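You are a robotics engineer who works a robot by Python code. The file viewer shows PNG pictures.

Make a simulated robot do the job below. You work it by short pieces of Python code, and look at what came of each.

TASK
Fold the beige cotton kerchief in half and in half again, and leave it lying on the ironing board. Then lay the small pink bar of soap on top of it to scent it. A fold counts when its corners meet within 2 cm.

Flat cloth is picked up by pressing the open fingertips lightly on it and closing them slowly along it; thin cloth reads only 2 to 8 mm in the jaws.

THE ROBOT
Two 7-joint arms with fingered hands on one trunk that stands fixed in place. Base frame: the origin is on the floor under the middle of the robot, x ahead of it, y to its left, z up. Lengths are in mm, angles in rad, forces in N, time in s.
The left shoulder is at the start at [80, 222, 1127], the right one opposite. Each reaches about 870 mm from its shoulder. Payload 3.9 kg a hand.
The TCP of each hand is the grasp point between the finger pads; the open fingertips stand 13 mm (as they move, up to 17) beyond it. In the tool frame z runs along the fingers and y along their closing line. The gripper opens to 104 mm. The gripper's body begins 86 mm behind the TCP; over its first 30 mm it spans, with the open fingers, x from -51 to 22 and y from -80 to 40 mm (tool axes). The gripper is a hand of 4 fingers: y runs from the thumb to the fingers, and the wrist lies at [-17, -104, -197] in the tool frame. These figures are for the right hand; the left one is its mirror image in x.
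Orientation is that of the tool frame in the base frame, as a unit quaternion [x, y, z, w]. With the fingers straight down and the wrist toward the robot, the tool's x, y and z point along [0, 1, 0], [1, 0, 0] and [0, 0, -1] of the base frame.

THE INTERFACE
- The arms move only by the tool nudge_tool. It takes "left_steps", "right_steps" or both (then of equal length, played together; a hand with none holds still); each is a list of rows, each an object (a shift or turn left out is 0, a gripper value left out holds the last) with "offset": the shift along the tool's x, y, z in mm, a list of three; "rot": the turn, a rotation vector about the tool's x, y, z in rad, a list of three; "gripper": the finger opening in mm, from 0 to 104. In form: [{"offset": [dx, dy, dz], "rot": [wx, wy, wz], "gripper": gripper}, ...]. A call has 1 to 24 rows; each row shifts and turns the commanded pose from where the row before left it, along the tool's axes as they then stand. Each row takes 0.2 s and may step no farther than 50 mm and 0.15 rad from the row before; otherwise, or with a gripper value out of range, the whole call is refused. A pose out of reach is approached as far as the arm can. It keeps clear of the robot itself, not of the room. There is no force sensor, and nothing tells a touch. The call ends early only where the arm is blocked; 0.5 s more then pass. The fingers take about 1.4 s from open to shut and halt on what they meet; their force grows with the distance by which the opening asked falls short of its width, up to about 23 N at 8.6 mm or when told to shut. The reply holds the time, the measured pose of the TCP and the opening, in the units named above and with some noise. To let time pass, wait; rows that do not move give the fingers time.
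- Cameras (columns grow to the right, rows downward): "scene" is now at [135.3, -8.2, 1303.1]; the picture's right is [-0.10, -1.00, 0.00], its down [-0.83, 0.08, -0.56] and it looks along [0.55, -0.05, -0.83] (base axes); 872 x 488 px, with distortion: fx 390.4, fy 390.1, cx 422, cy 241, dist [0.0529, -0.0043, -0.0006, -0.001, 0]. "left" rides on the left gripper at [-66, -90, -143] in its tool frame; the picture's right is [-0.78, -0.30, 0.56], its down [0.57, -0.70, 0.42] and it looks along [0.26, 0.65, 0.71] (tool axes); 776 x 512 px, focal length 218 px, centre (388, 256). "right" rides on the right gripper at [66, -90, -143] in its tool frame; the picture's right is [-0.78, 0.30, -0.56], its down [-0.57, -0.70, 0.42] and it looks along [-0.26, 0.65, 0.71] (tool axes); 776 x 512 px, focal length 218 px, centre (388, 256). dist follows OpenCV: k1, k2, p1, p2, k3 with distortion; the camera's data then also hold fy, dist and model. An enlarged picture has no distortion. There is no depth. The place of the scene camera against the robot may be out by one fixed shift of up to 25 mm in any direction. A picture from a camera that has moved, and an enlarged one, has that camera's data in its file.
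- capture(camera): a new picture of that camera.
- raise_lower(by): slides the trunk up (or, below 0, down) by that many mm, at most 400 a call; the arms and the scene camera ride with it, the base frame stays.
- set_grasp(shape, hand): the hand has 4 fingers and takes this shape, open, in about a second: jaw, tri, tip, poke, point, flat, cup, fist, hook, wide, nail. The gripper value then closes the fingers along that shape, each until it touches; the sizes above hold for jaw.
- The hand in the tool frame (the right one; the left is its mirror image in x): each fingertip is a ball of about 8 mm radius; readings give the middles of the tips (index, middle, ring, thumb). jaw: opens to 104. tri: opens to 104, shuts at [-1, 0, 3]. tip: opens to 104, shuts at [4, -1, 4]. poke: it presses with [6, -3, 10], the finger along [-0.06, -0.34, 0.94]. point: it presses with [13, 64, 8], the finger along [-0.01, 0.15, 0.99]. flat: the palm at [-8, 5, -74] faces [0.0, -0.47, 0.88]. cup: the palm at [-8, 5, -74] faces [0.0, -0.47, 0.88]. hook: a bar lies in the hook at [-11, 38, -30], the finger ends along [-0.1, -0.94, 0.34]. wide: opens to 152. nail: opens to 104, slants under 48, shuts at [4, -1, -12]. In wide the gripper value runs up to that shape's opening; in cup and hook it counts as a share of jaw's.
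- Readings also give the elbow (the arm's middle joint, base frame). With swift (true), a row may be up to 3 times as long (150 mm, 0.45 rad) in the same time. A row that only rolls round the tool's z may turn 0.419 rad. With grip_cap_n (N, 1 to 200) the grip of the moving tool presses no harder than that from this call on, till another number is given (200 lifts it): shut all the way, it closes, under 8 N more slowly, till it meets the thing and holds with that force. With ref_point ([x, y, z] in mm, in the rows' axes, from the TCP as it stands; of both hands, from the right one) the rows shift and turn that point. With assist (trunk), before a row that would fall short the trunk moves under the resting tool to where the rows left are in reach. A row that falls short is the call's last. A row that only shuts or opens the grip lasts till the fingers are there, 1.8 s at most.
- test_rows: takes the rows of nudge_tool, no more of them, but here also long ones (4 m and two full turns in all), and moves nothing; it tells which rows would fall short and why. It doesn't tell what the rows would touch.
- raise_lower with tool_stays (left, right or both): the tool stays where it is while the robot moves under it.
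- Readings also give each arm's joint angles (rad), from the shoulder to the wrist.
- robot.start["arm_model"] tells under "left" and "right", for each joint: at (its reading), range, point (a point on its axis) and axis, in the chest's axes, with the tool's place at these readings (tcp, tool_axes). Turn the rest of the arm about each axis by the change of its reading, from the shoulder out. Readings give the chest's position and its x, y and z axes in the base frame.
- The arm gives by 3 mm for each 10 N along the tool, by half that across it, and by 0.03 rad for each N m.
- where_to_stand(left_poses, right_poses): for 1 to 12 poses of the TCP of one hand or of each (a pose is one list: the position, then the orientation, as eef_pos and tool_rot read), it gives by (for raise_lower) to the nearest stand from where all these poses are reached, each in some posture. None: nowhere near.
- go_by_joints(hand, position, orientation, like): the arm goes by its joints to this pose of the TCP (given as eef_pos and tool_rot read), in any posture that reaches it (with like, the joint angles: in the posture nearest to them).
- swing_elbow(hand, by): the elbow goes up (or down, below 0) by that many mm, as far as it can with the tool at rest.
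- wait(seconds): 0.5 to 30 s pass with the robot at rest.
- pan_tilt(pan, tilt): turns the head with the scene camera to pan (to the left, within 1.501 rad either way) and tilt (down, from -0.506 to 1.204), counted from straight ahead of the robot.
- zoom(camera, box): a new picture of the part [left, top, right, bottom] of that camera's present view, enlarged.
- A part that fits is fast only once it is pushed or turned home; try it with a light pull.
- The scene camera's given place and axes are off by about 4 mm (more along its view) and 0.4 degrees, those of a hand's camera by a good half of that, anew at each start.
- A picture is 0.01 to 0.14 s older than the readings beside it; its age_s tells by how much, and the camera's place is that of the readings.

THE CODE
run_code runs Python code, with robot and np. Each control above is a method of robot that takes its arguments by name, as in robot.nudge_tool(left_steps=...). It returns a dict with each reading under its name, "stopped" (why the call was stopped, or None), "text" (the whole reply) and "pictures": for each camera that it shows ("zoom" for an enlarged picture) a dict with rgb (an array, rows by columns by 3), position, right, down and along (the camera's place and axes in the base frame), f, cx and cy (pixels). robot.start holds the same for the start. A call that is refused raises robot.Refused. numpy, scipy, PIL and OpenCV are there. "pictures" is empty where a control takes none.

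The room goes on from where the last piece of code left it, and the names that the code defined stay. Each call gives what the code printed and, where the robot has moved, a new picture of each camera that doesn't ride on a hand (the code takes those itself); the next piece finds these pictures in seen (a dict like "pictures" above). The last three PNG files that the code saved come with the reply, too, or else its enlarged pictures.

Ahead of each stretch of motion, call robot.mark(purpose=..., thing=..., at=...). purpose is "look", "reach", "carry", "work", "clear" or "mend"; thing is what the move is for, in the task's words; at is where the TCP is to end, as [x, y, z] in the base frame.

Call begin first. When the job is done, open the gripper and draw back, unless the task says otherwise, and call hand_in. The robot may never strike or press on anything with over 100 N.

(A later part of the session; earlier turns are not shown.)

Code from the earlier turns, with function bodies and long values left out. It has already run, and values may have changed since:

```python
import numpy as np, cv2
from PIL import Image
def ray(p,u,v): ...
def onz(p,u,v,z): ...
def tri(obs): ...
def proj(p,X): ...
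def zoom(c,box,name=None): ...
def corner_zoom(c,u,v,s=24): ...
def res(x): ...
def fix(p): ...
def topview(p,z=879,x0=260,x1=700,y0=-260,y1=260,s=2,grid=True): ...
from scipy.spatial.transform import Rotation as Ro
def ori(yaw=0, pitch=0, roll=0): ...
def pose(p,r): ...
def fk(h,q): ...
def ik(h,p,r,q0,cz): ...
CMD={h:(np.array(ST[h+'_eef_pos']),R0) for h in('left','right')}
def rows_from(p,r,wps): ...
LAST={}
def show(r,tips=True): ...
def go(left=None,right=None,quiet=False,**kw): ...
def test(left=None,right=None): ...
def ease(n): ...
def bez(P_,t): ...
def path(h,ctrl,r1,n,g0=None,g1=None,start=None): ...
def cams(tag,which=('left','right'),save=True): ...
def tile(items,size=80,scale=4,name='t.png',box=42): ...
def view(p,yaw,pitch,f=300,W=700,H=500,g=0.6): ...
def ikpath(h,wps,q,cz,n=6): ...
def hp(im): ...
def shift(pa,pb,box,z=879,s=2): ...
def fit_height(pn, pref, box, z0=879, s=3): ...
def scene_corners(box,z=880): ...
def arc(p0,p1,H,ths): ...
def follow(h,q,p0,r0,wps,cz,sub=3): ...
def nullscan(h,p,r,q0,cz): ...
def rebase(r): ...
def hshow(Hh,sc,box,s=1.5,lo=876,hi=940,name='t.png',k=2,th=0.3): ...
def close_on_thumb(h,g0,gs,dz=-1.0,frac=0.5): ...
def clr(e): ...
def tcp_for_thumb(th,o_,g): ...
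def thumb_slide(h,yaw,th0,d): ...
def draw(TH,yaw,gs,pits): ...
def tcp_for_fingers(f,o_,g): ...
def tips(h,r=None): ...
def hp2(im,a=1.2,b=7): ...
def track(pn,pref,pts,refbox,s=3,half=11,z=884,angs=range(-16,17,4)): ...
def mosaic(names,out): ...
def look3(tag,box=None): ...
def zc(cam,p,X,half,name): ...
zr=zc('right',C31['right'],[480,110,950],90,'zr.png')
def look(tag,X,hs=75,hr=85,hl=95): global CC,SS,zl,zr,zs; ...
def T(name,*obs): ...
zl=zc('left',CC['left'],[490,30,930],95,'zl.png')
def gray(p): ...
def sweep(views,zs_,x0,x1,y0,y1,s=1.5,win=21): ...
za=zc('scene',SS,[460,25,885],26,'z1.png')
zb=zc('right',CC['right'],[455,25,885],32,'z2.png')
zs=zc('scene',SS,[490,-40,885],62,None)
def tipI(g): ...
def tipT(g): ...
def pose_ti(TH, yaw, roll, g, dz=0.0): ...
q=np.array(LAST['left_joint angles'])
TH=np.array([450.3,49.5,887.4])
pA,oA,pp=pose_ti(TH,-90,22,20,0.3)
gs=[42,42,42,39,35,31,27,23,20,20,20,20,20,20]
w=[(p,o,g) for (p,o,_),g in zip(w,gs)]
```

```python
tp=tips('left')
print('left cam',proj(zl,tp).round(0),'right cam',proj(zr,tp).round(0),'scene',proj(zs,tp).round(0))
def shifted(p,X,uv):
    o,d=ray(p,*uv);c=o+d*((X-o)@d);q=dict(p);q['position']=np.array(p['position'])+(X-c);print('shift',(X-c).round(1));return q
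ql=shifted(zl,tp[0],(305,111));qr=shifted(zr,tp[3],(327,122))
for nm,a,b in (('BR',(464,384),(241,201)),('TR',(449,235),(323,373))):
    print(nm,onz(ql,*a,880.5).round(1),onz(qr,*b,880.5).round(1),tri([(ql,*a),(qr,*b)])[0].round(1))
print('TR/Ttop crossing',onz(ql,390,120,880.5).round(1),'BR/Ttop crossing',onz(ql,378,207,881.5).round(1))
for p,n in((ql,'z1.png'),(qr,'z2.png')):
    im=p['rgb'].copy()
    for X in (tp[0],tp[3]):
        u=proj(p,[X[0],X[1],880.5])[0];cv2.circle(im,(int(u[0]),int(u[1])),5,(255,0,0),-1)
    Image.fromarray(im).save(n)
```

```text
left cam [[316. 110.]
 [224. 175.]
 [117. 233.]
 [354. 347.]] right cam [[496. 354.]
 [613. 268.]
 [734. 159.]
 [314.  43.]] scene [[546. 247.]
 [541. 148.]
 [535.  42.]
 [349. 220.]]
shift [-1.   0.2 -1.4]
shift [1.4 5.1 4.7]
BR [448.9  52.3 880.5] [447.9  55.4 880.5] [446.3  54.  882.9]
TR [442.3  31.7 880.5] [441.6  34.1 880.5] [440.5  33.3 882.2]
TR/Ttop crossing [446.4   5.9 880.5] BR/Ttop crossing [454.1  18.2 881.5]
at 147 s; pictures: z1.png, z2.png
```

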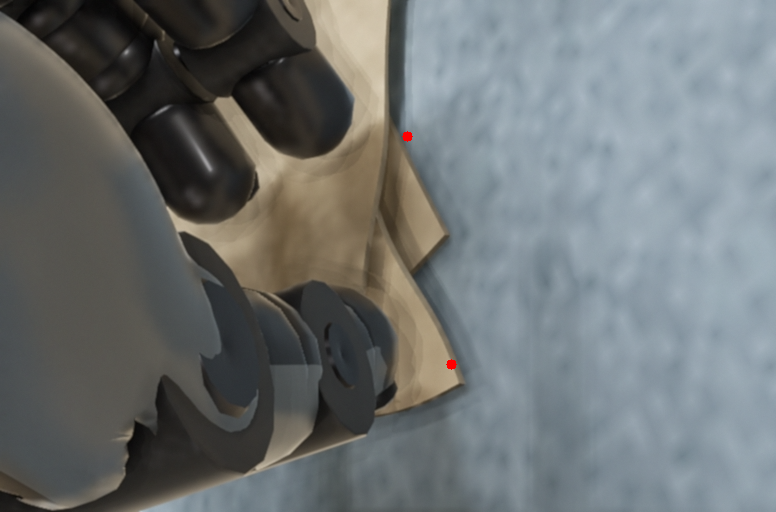

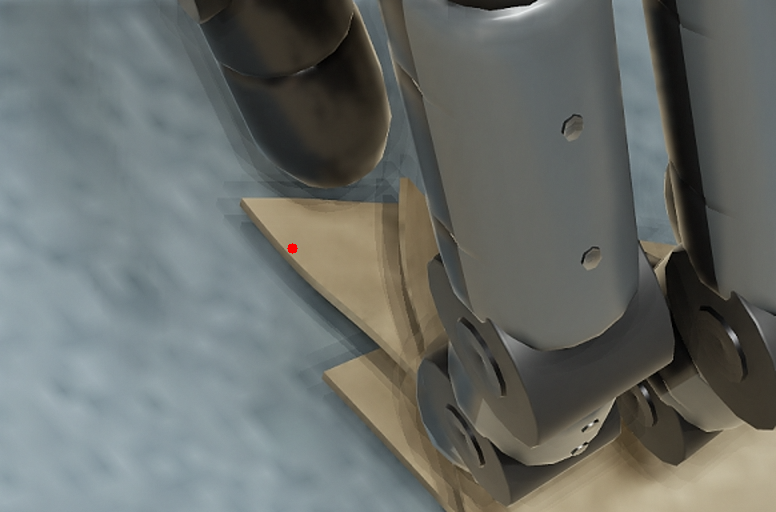

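```python
TH=np.array([452.8,51.6,887.7])
def wp(TH,yaw,roll,g,dz):
    p,o,_=pose_ti(TH,yaw,roll,g,dz);return (p,o,g)
w=[wp(TH+[-1,-1,6],-90,22,20,0.3),wp(TH+[0,0,1],-90,22,20,0),wp(TH,-90,22,20,-0.3),wp(TH,-90,22,20,-0.3),
   wp(TH,-90,22,17,-0.3),wp(TH,-90,22,14,-0.3),wp(TH,-90,22,11,-0.3),wp(TH,-90,22,11,-0.3)]
w[-1]=(w[-1][0],w[-1][1],None);w[3]=(w[3][0],w[3][1],None)
robot.mark(purpose='mend',thing='corners of the beige cotton kerchief',at=[float(v) for v in w[-1][0].round()])
r=go(w,None)
print(tips('left').round(1))
look('46',[450,35,886],hs=28,hr=32,hl=45)
```

```text
t 149.6 stopped None
left [451.4  34.  892.9] err [-0.3 -4.1  0.5] rot err [-0.002 -0.001 -0.001] gap 8.7
   tips [[-8.0, 9.8, 3.1], [11.0, 10.0, 2.8], [29.7, 8.4, -0.2], [-1.3, -4.0, 0.0]] z [888.5 895.8 905.3 891.8]
right [ 347.3 -158.2  935.4] err [-0.7 -0.2 -0.6] rot err [-0.001  0.    -0.003] gap 26.0
   tips [[8.9, 20.2, 4.0], [-11.3, 20.3, 4.0], [-30.6, 19.4, -0.3], [0.6, -21.2, 2.3]] z [925.5 928.2 935.2 938.2]
[[445.1  23.5 888.5]
 [462.6  24.3 895.8]
 [478.8  27.3 905.3]
 [450.2  37.9 891.8]]
at 150 s; pictures: scene, zs.png, zr.png, zl.png
```

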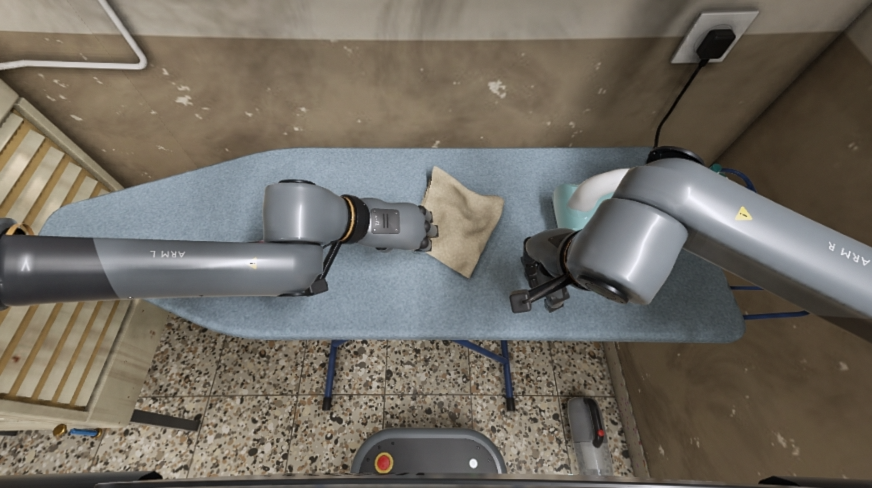

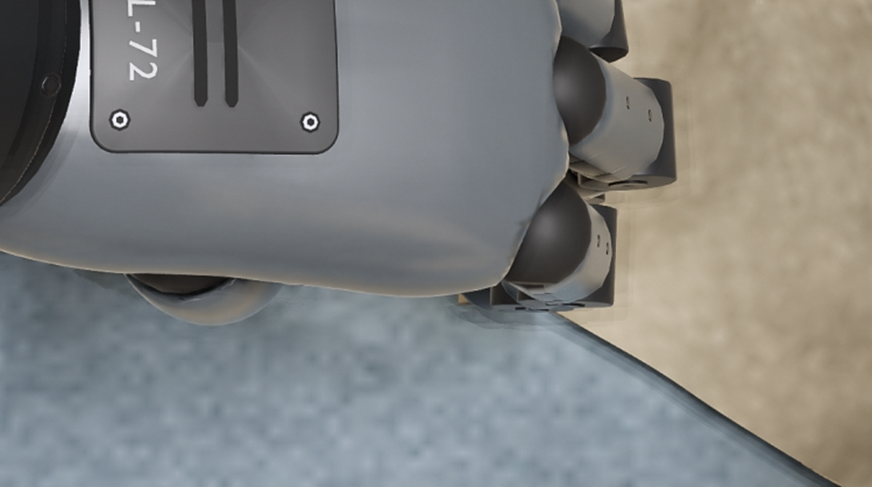

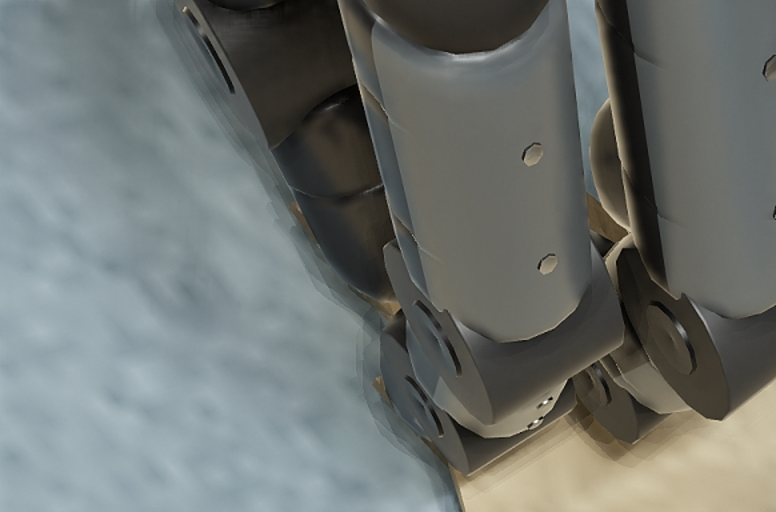

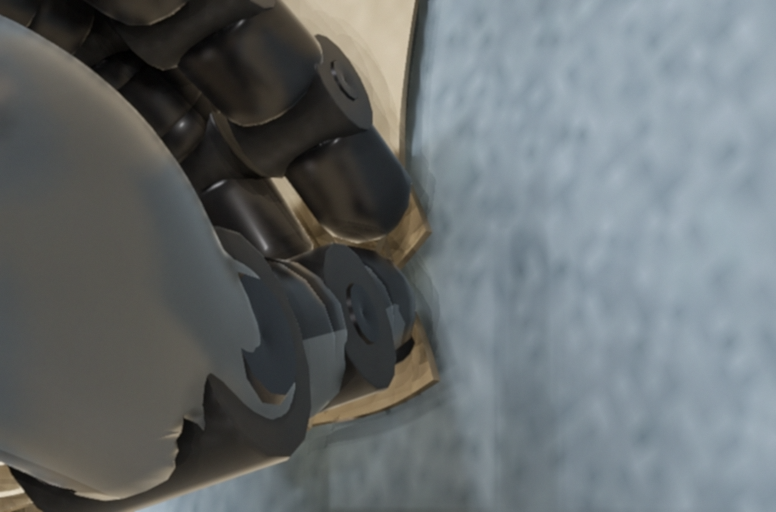

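```python
def sh(p,d): q=dict(p);q['position']=np.array(p['position'])+d;return q
DL=np.array([-1,0.2,-1.4]);DR=np.array([1.4,5.1,4.7])
ql=sh(zl,DL);qr=sh(zr,DR)
print('BR',onz(ql,438,379,880.5).round(1),onz(qr,290,205,880.5).round(1),'TR',onz(ql,431,232,880.5).round(1),onz(qr,373,383,880.5).round(1))
print(proj(ql,tips('left')).round())
print('Ttop edge',onz(ql,402,150,883).round(1),onz(ql,417,0,886).round(1))
zd=zc('left',CC['left'],[446,35,884],18,'z1.png')
ze=zc('scene',SS,[480,-40,884],62,None);Image.fromarray(topview(ze,882,360,620,-160,100,3)).save('top.png')
```

```text
BR [450.2  53.8 880.5] [451.9  56.  880.5] TR [443.3  33.5 880.5] [445.1  33.9 880.5]
[[366. 176.]
 [269. 241.]
 [169. 306.]
 [348. 270.]]
Ttop edge [441.7  19.4 883. ] [425.9   2.4 886. ]
at 150 s; pictures: z1.png, top.png
```

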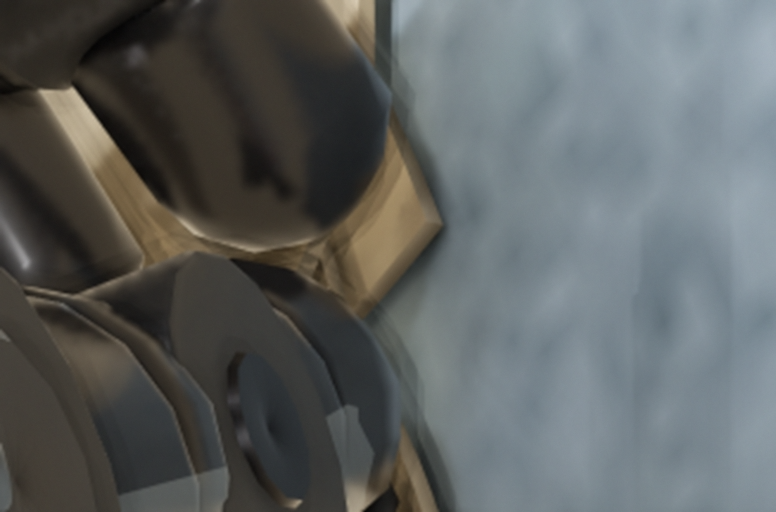

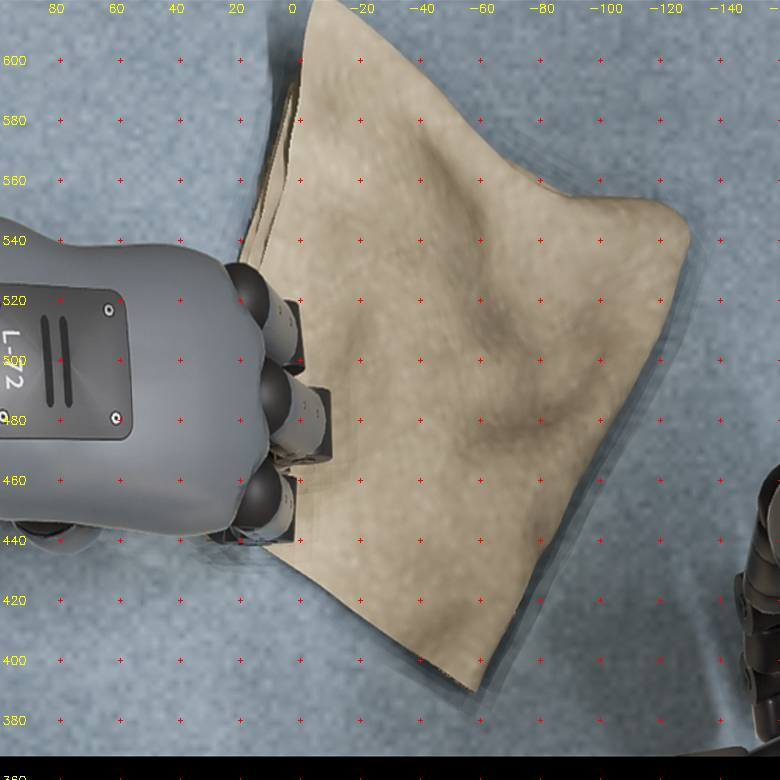

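```python
p0,o0=CMD['left']
oB=ori(-90,-4,24);gB=26
def tcp_for_index(I,o,g): return np.array(I,float)-o.apply(tipI(g))
pB=tcp_for_index([442,31,903],oB,gB)
w=[(p0+[0,0,4],o0,None),(p0+[0,1,9],ori(-90,5,23),18),((p0+pB)/2+[0,0,8],ori(-90,0,24),26),(pB,oB,None)]
print(pB,(pB+oB.apply(tipT(gB))))
robot.mark(purpose='mend',thing='corners of the beige cotton kerchief',at=[float(v) for v in pB.round()])
r=go(w,None)
print(tips('left').round(1))
look('47',[450,35,886],hs=28,hr=32,hl=45)
```

```text
[448.13818982  50.95399382 911.52412789] [449.35839975  72.59279803 910.28993176]
t 151.3 stopped None
left [449.9  48.7 910.4] err [ 1.8 -2.3 -1.1] rot err [-0.003 -0.004 -0.004] gap 25.0
   tips [[-9.4, 21.0, 3.7], [10.8, 20.3, 3.6], [30.9, 21.1, 0.6], [0.5, -22.4, 2.7]] z [901.8 910.2 921.1 909.6]
right [ 347.5 -157.8  935.4] err [-0.5  0.2 -0.6] rot err [-0.001  0.    -0.003] gap 26.0
   tips [[8.9, 20.2, 4.0], [-11.3, 20.3, 4.0], [-30.6, 19.4, -0.3], [0.6, -21.2, 2.3]] z [925.5 928.2 935.2 938.2]
[[442.8  28.3 901.8]
 [461.1  28.3 910.2]
 [478.2  26.7 921.1]
 [451.6  71.2 909.6]]
at 151 s; pictures: scene, zs.png, zr.png, zl.png
```

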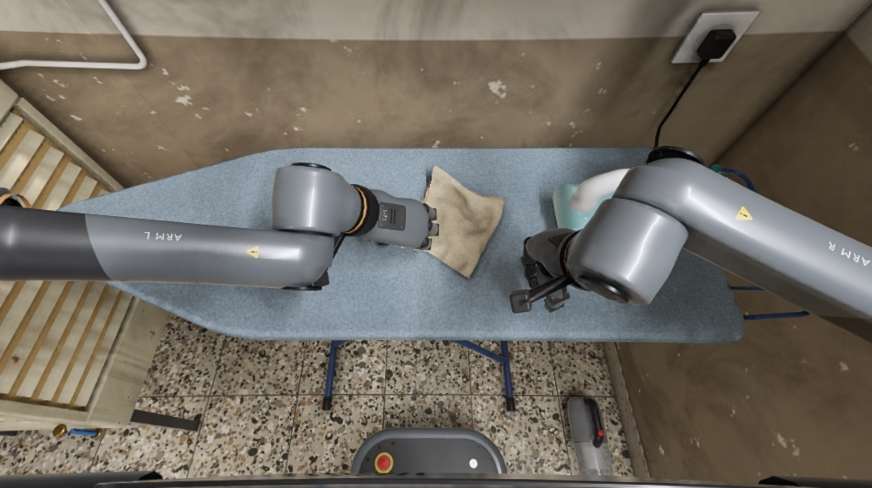

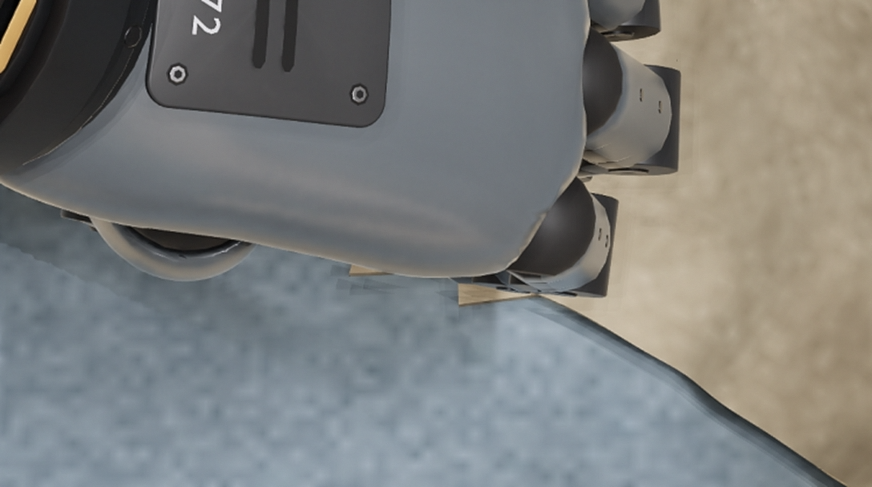

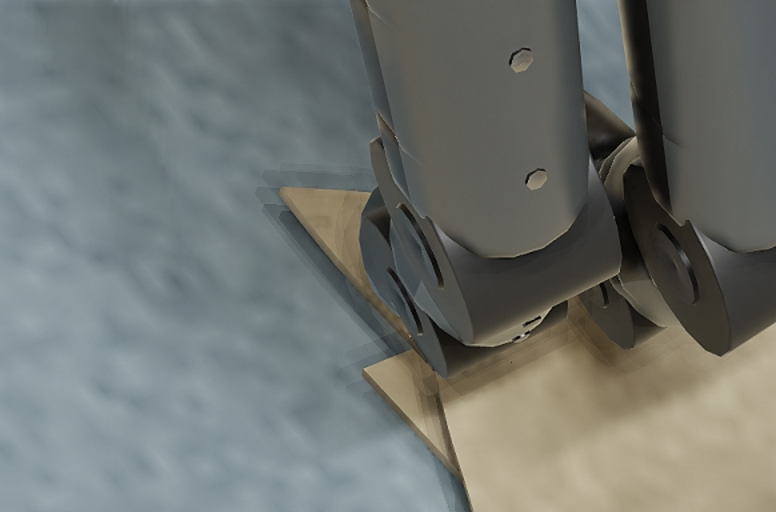

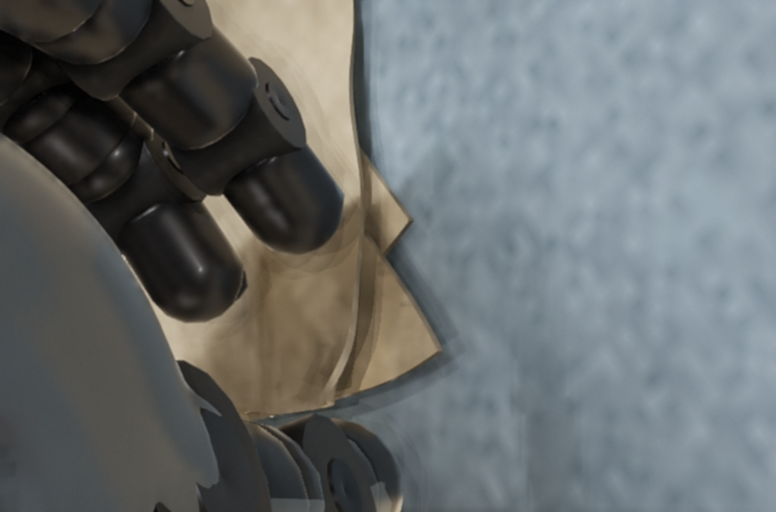

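```python
tp=tips('left')
ql=shifted(zl,tp[0],(297,205));qr=sh(zr,DR)
for nm,a,b in (('BR',(443,349),(280,188)),('TR',(412,219),(363,371)),('TR/BR cross',(386,256),(411,349)),('TR/Ttop cross',(363,152),(461,479))):
    print(nm,onz(ql,*a,880.5).round(1),onz(qr,*b,880.5).round(1),tri([(ql,*a),(qr,*b)])[0].round(1))
for z in (883,886,889,892): print(z,'Ttop edge',[onz(ql,*a,z)[:2].round(1).tolist() for a in ((361,152),(363,210),(359,290),(350,350),(328,402))], 'R',[onz(qr,*a,z)[:2].round(1).tolist() for a in ((470,505),(455,440),(441,385))])
print(onz(zs,459,304,880.5).round(1),onz(zs,349,275,880.5).round(1),[onz(zs,*a,886)[:2].round(1).tolist() for a in ((545,295),(600,330))])
```

```text
shift [-2.8  0.2 -2.9]
BR [448.2  51.7 880.5] [452.2  57.2 880.5] [446.5  53.7 884.9]
TR [441.2  31.2 880.5] [444.9  34.6 880.5] [440.8  32.6 883.3]
TR/BR cross [449.9  32.  880.5] [453.4  35.2 880.5] [449.5  33.2 883.1]
TR/Ttop cross [443.7  14.2 880.5] [446.9  18.9 880.5] [442.2  16.7 884.3]
883 Ttop edge [[442.0, 16.0], [447.6, 24.1], [456.5, 34.0], [464.4, 40.5], [474.5, 44.0]] R [[443.5, 14.6], [448.1, 22.2], [451.8, 28.7]]
886 Ttop edge [[439.5, 18.5], [445.0, 26.5], [453.7, 36.2], [461.4, 42.5], [471.2, 45.9]] R [[441.1, 13.2], [445.6, 20.7], [449.3, 27.2]]
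889 Ttop edge [[437.0, 21.1], [442.3, 28.9], [450.8, 38.3], [458.4, 44.5], [468.0, 47.9]] R [[438.8, 11.9], [443.2, 19.3], [446.8, 25.6]]
892 Ttop edge [[434.5, 23.7], [439.7, 31.3], [448.0, 40.5], [455.4, 46.5], [464.8, 49.8]] R [[436.4, 10.5], [440.8, 17.9], [444.3, 24.1]]
[440.7  31.5 880.5] [447.   52.9 880.5] [[439.6, 15.0], [432.1, 4.6]]
at 151 s; pictures: none, as the robot has not moved
```

```python
p0=CMD['left'][0]
d=[(-0.4,0.8,-8),(-0.6,1.2,-13),(-0.6,1.2,-14.5),(-0.4,4,-14.6),(0,8,-14.6),(0.5,12,-14.6),(0.8,15,-14.6),(0.8,15.5,-14.6)]
w=[(p0+np.array(x),oB,None) for x in d]
robot.mark(purpose='mend',thing='corners of the beige cotton kerchief',at=[float(v) for v in w[-1][0].round()])
r=go(w,None)
print(tips('left').round(1))
look('48',[450,38,886],hs=28,hr=32,hl=45)
```

```text
t 153.4 stopped None
left [449.1  64.6 897.6] err [ 0.2 -1.9  0.7] rot err [-0.004 -0.003 -0.   ] gap 25.7
   tips [[-9.6, 20.2, 3.3], [10.8, 20.3, 3.6], [30.9, 21.1, 0.6], [0.5, -22.4, 2.7]] z [889.4 897.4 908.3 896.8]
right [ 347.5 -157.7  935.4] err [-0.5  0.3 -0.6] rot err [-0.001  0.    -0.003] gap 26.0
   tips [[8.9, 20.2, 4.0], [-11.3, 20.3, 4.0], [-30.6, 19.4, -0.3], [0.6, -21.2, 2.3]] z [925.5 928.2 935.2 938.2]
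[[441.7  44.9 889.4]
 [460.4  44.3 897.4]
 [477.5  42.7 908.3]
 [450.7  87.1 896.8]]
at 153 s; pictures: scene, zs.png, zr.png, zl.png
```

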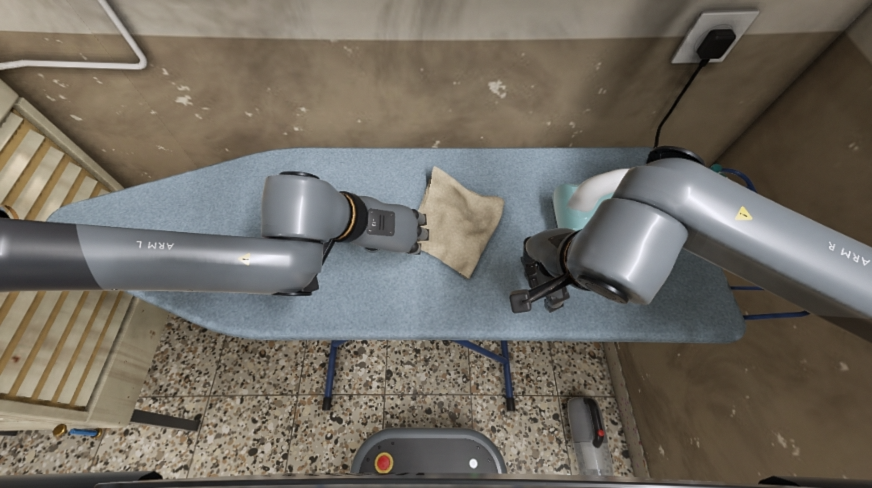

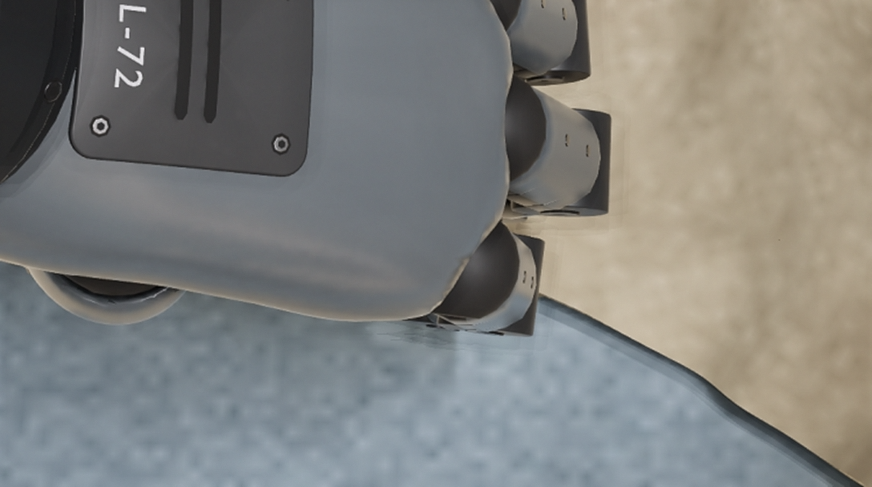

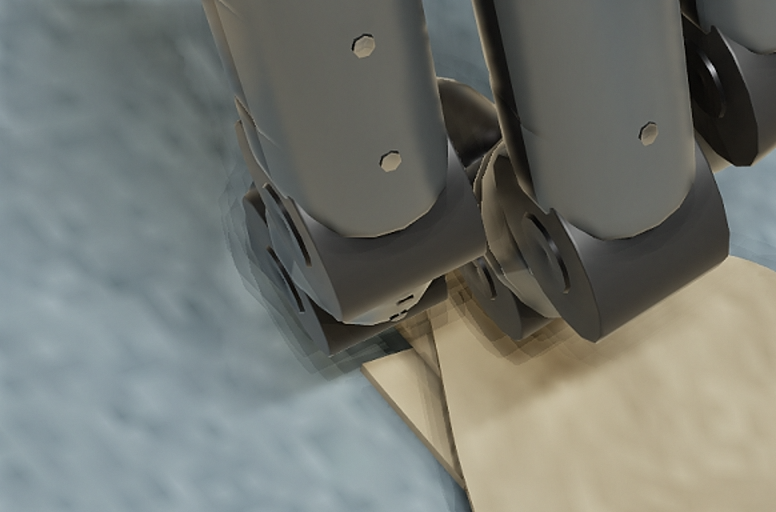

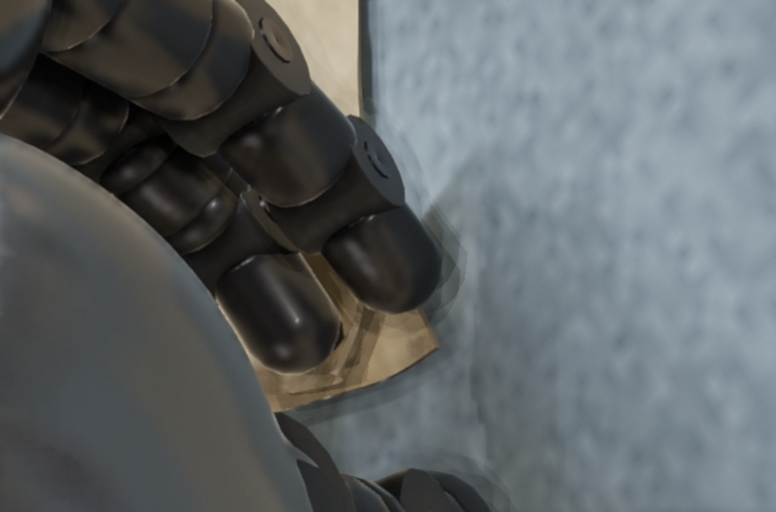

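```python
p0=CMD['left'][0]
d=[(0.5,-3,4),(1.5,-11,5),(1.8,-16,3),(1.8,-16.5,-0.5),(1.8,-16.5,-2.2)]
w=[(p0+np.array(x),oB,None) for x in d]
robot.mark(purpose='mend',thing='corners of the beige cotton kerchief',at=[float(v) for v in w[-1][0].round()])
r=go(w,None)
print(tips('left').round(1),r['chest position'] if 'chest position' in r else [k for k in r])
look('49',[450,35,886],hs=28,hr=32,hl=40)
```

```text
t 154.8 stopped None
left [452.6  45.8 897.5] err [ 1.9 -4.2  2.8] rot err [-0.006 -0.004 -0.003] gap 26.0
   tips [[-9.3, 19.2, 3.7], [10.8, 20.3, 3.6], [30.9, 21.1, 0.6], [0.5, -22.4, 2.7]] z [889.1 897.4 908.3 896.7]
right [ 347.3 -158.   935.4] err [-0.7  0.  -0.6] rot err [-0.001  0.    -0.003] gap 26.0
   tips [[8.9, 20.2, 4.0], [-11.3, 20.3, 4.0], [-30.6, 19.4, -0.3], [0.6, -21.2, 2.3]] z [925.5 928.2 935.2 938.2]
[[445.6  27.1 889.1]
 [463.9  25.4 897.4]
 [481.   23.9 908.3]
 [454.2  68.3 896.7]] [-1.0, -0.6, 1282.8]
at 155 s; pictures: scene, zs.png, zr.png, zl.png
```

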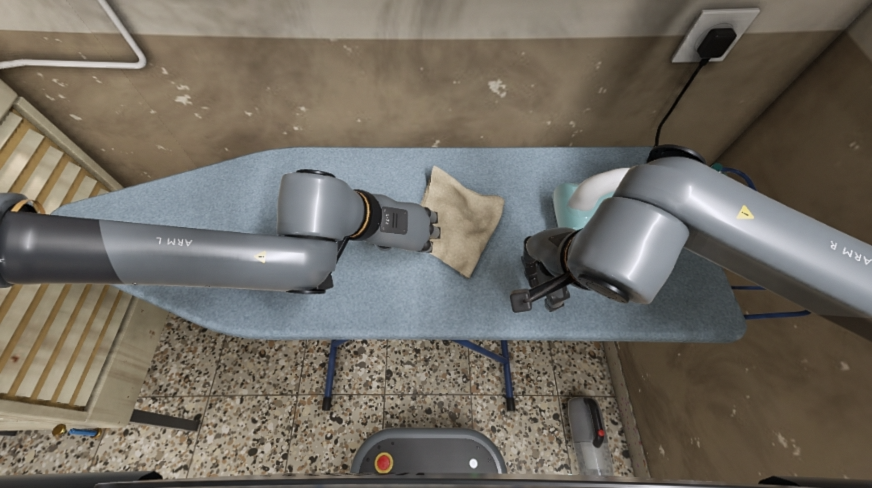

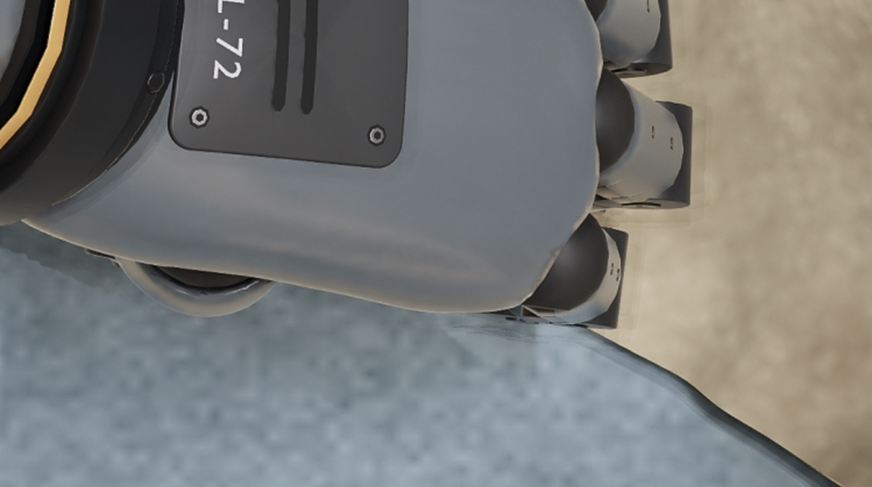

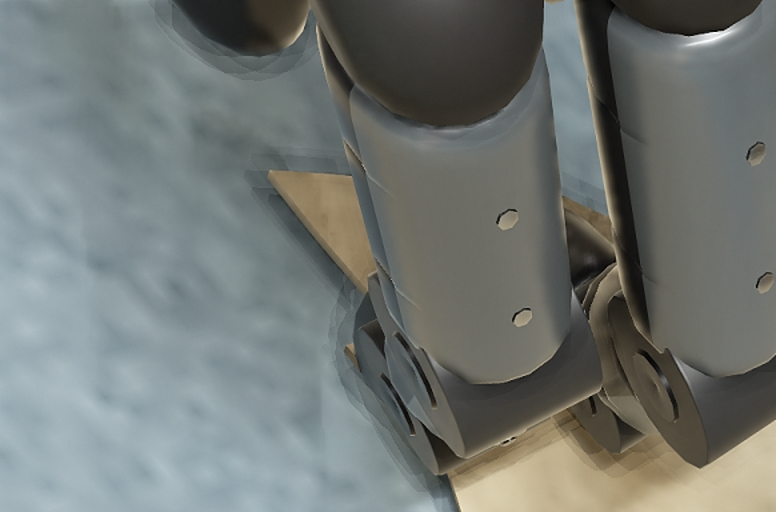

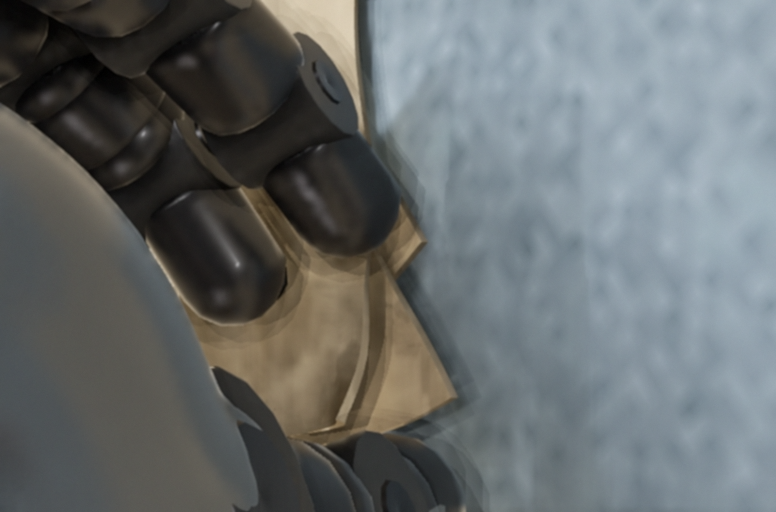

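```python
tp=tips('left')
ql=shifted(zl,tp[0],(347,206));qr=shifted(zr,tp[3],(243,-12))
qr=sh(zr,DR)
K,e=tri([(ql,328,80),(qr,397,404)]);print('knuckle disc',K.round(1),e,'rel tip',(K-tp[0]).round(1))
o=Ro.from_quat(LAST['left_tool_rot']);print('in tool axes',o.inv().apply(K-tp[0]).round(1))
print('TR',onz(ql,426,241,880.5).round(1),'BR',onz(ql,457,398,880.5).round(1))
zd=zc('left',CC['left'],[443,22,886],18,'z1.png');zb=zc('right',CC['right'],[440,20,886],14,'z2.png')
```

```text
shift [-2.4 -0.1 -2.3]
shift [1.9 4.4 5. ]
knuckle disc [430.1  20.2 899.7] [1.0806319344275608, 1.0806319344272322] rel tip [-15.5  -6.9  10.6]
in tool axes [ -9.6   6.3 -16.4]
TR [443.2  34.8 880.5] BR [450.6  54.8 880.5]
at 155 s; pictures: z1.png, z2.png
```

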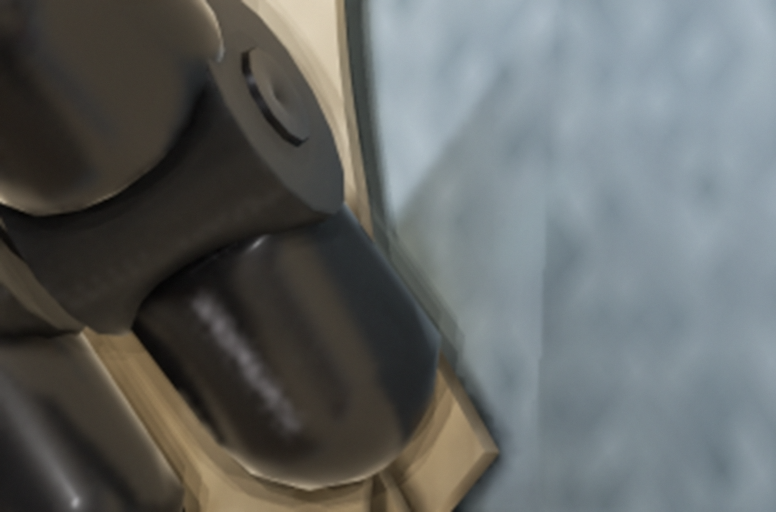

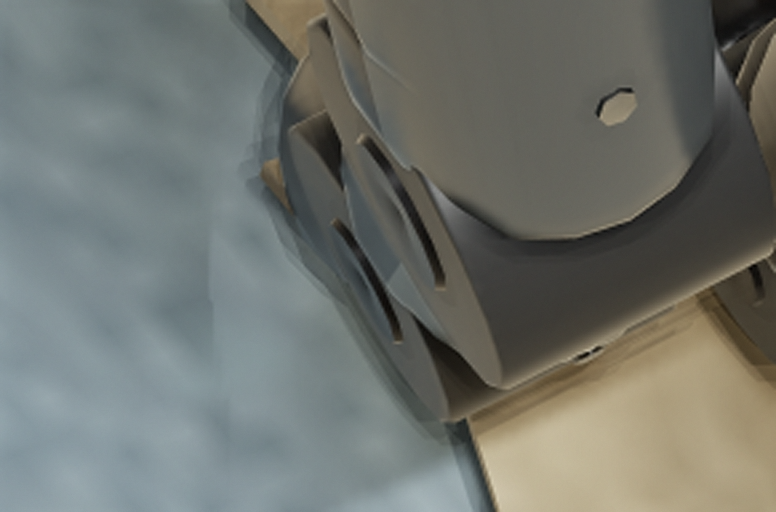

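```python
p0=CMD['left'][0]
d=[(0,0.5,5),(-0.7,2.5,5),(-0.7,3,2.5),(-0.7,3,0.3),(-0.7,5,0),(-0.5,9,0),(-0.3,11,0)]
w=[(p0+np.array(x),oB,None) for x in d]
robot.mark(purpose='mend',thing='corners of the beige cotton kerchief',at=[float(v) for v in w[-1][0].round()])
r=go(w,None)
print(tips('left').round(1))
look('50',[450,35,886],hs=28,hr=32,hl=40)
```

```text
t 156.7 stopped None
left [451.5  54.6 897.8] err [ 1.1 -6.4  3.1] rot err [-0.012 -0.006 -0.004] gap 26.4
   tips [[-8.8, 23.2, 4.1], [10.8, 20.3, 3.6], [30.9, 21.1, 0.6], [0.5, -22.4, 2.7]] z [889.1 897.8 908.8 896.9]
right [ 346.7 -158.6  935.5] err [-1.3 -0.6 -0.5] rot err [-0.001  0.    -0.003] gap 26.0
   tips [[8.9, 20.2, 4.0], [-11.3, 20.3, 4.0], [-30.6, 19.4, -0.3], [0.6, -21.2, 2.3]] z [925.6 928.3 935.3 938.3]
[[445.1  31.9 889.1]
 [462.7  34.2 897.8]
 [479.8  32.7 908.8]
 [453.2  77.1 896.9]]
at 157 s; pictures: scene, zs.png, zr.png, zl.png
```

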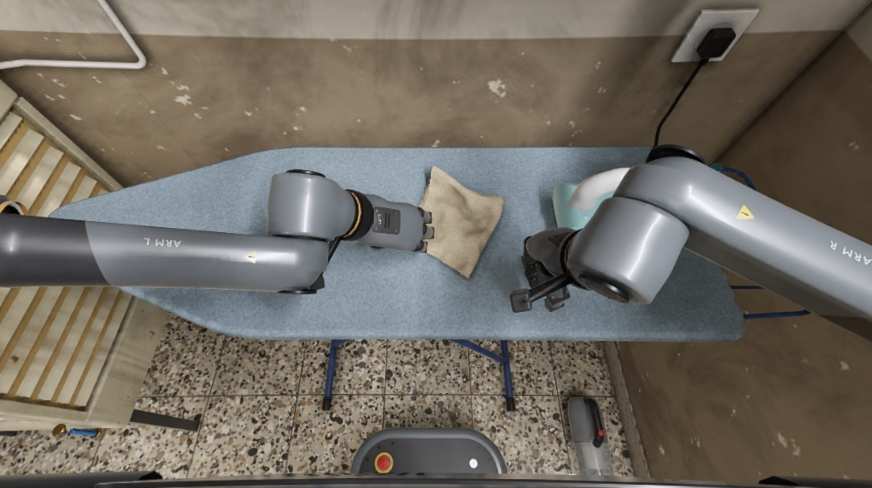

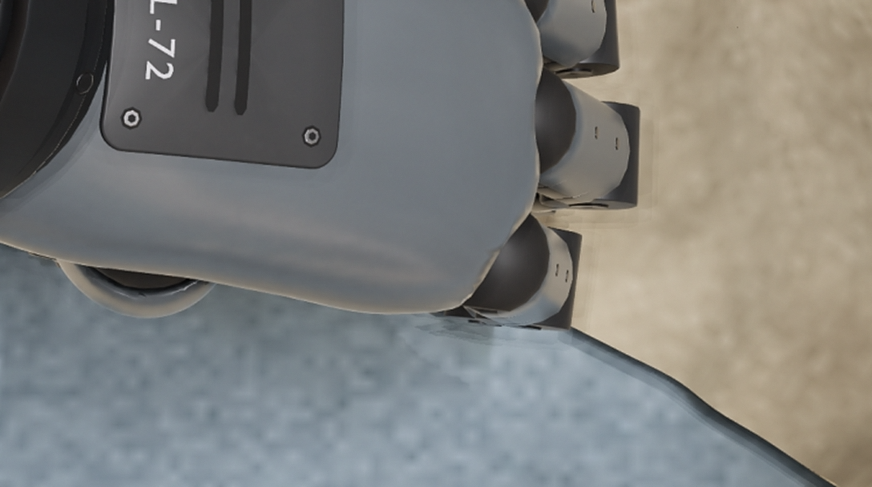

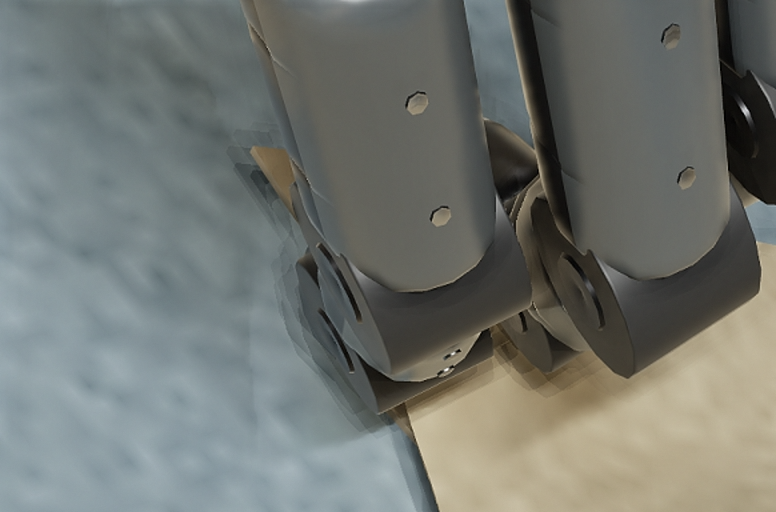

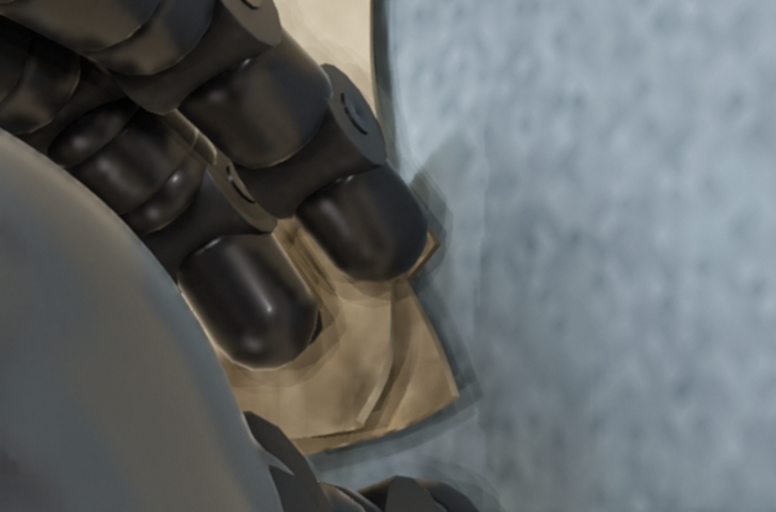

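```python
p0=CMD['left'][0]
d=[(0,1,0.8),(0,3,1.4),(0,4.5,1.6)]
w=[(p0+np.array(x),oB,None) for x in d]
robot.mark(purpose='mend',thing='corners of the beige cotton kerchief',at=[float(v) for v in w[-1][0].round()])
r=go(w,None)
print(tips('left').round(1))
look('51',[450,38,886],hs=28,hr=32,hl=40)
```

```text
t 157.6 stopped None
left [450.5  62.3 897.6] err [ 0.1 -3.2  1.3] rot err [-0.006 -0.006 -0.003] gap 26.7
   tips [[-9.6, 19.9, 4.1], [10.8, 20.3, 3.6], [30.9, 21.1, 0.6], [0.5, -22.4, 2.7]] z [888.6 897.5 908.4 896.8]
right [ 348.6 -157.8  934.6] err [ 0.6  0.2 -1.4] rot err [-0.001  0.    -0.003] gap 26.0
   tips [[8.9, 20.2, 4.0], [-11.3, 20.3, 4.0], [-30.6, 19.4, -0.3], [0.6, -21.2, 2.3]] z [924.7 927.4 934.4 937.4]
[[443.4  43.  888.6]
 [461.8  41.9 897.5]
 [478.8  40.4 908.4]
 [452.1  84.8 896.8]]
at 158 s; pictures: scene, zs.png, zr.png, zl.png
```

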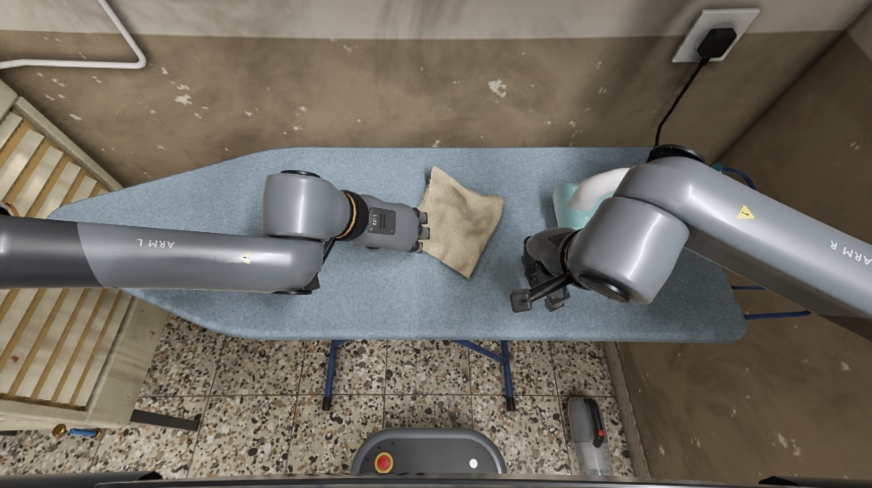

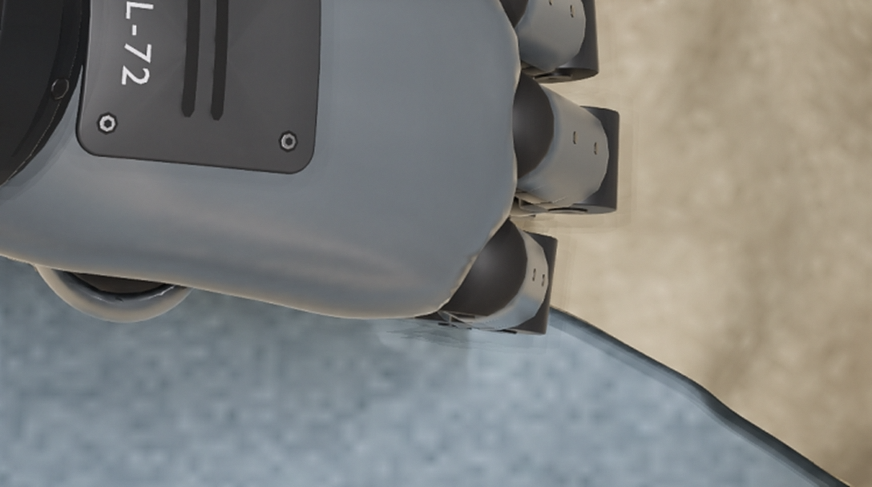

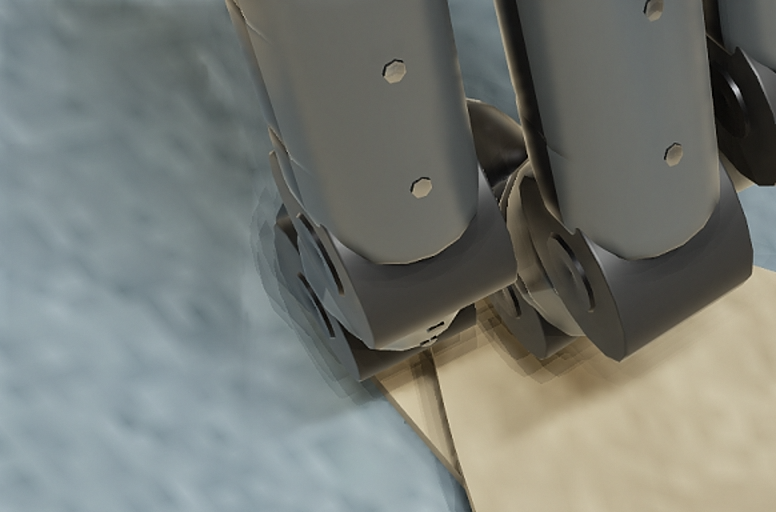

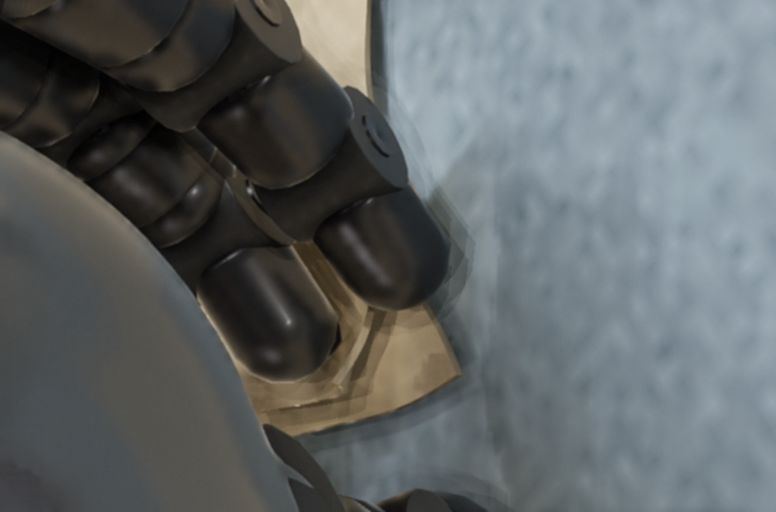

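```python
tp=tips('left')
ql=shifted(zl,tp[0],(398,261))
BRn=onz(ql,461,376,880.5);print('BR',BRn.round(1))
print('old TR would be at',proj(ql,BRn+[-7.4,-20,0]).round(),'moved',proj(ql,BRn+[-8.5,-9,0]).round())
zd=zc('left',CC['left'],[443,38,884],16,'z1.png');zb=zc('right',CC['right'],[443,33,882],14,'z2.png')
qd=sh(zd,np.array(ql['position'])-np.array(zl['position']))
print(proj(qd,BRn+[-7.4,-20,0]).round(),proj(qd,BRn+[-8.5,-9,0]).round(),proj(sh(zb,DR),[444.9,34.6,880.5]).round())
```

```text
shift [-1.5  0.1 -1.6]
BR [449.8  57.6 880.5]
old TR would be at [[433. 230.]] moved [[467. 285.]]
[[413. 271.]] [[498. 409.]] [[422. 380.]]
at 158 s; pictures: z1.png, z2.png
```

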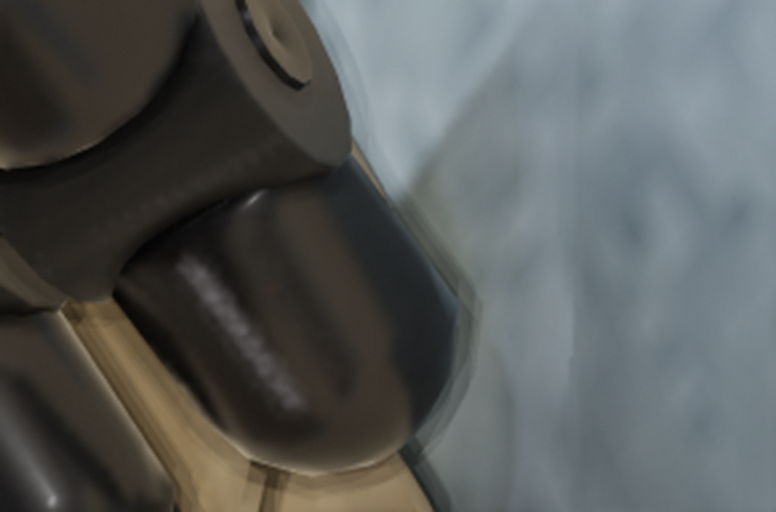

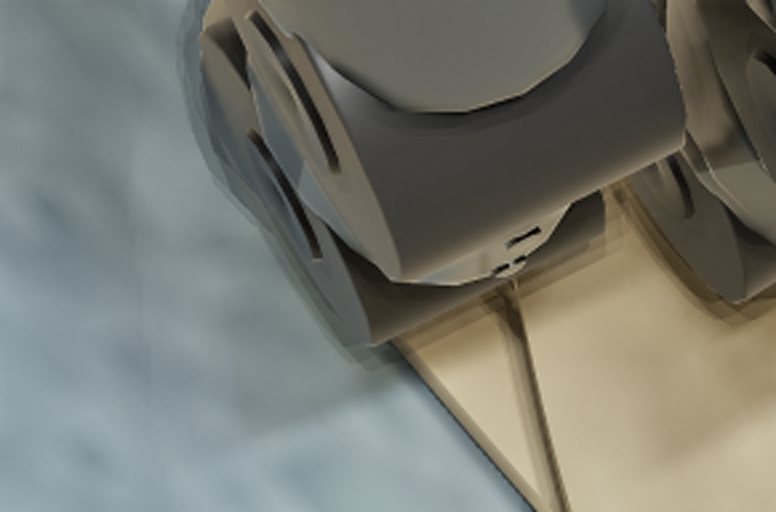

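```python
p0=CMD['left'][0]
d=[(0,0,5),(3,2,11),(7,6,14),(9,8,14)]
w=[(p0+np.array(x),oB,None) for x in d]
robot.mark(purpose='mend',thing='corners of the beige cotton kerchief',at=[float(v) for v in w[-1][0].round()])
r=go(w,None)
print(tips('left').round(1))
look('52',[450,42,886],hs=28,hr=32,hl=42)
```

```text
t 158.8 stopped None
left [459.4  70.7 909.4] err [-0.  -2.8 -0.9] rot err [-0.005 -0.001  0.002] gap 26.9
   tips [[-9.0, 21.6, 4.1], [10.8, 20.3, 3.6], [30.9, 21.1, 0.6], [0.5, -22.4, 2.7]] z [900.6 909.2 920.  908.6]
right [ 348.7 -157.7  934.5] err [ 0.7  0.3 -1.5] rot err [-0.001  0.    -0.003] gap 26.0
   tips [[8.9, 20.2, 4.0], [-11.3, 20.3, 4.0], [-30.6, 19.4, -0.3], [0.6, -21.2, 2.3]] z [924.6 927.3 934.3 937.3]
[[452.9  49.6 900.6]
 [470.8  50.4 909.2]
 [487.9  48.9 920. ]
 [460.9  93.2 908.6]]
at 159 s; pictures: scene, zs.png, zr.png, zl.png
```

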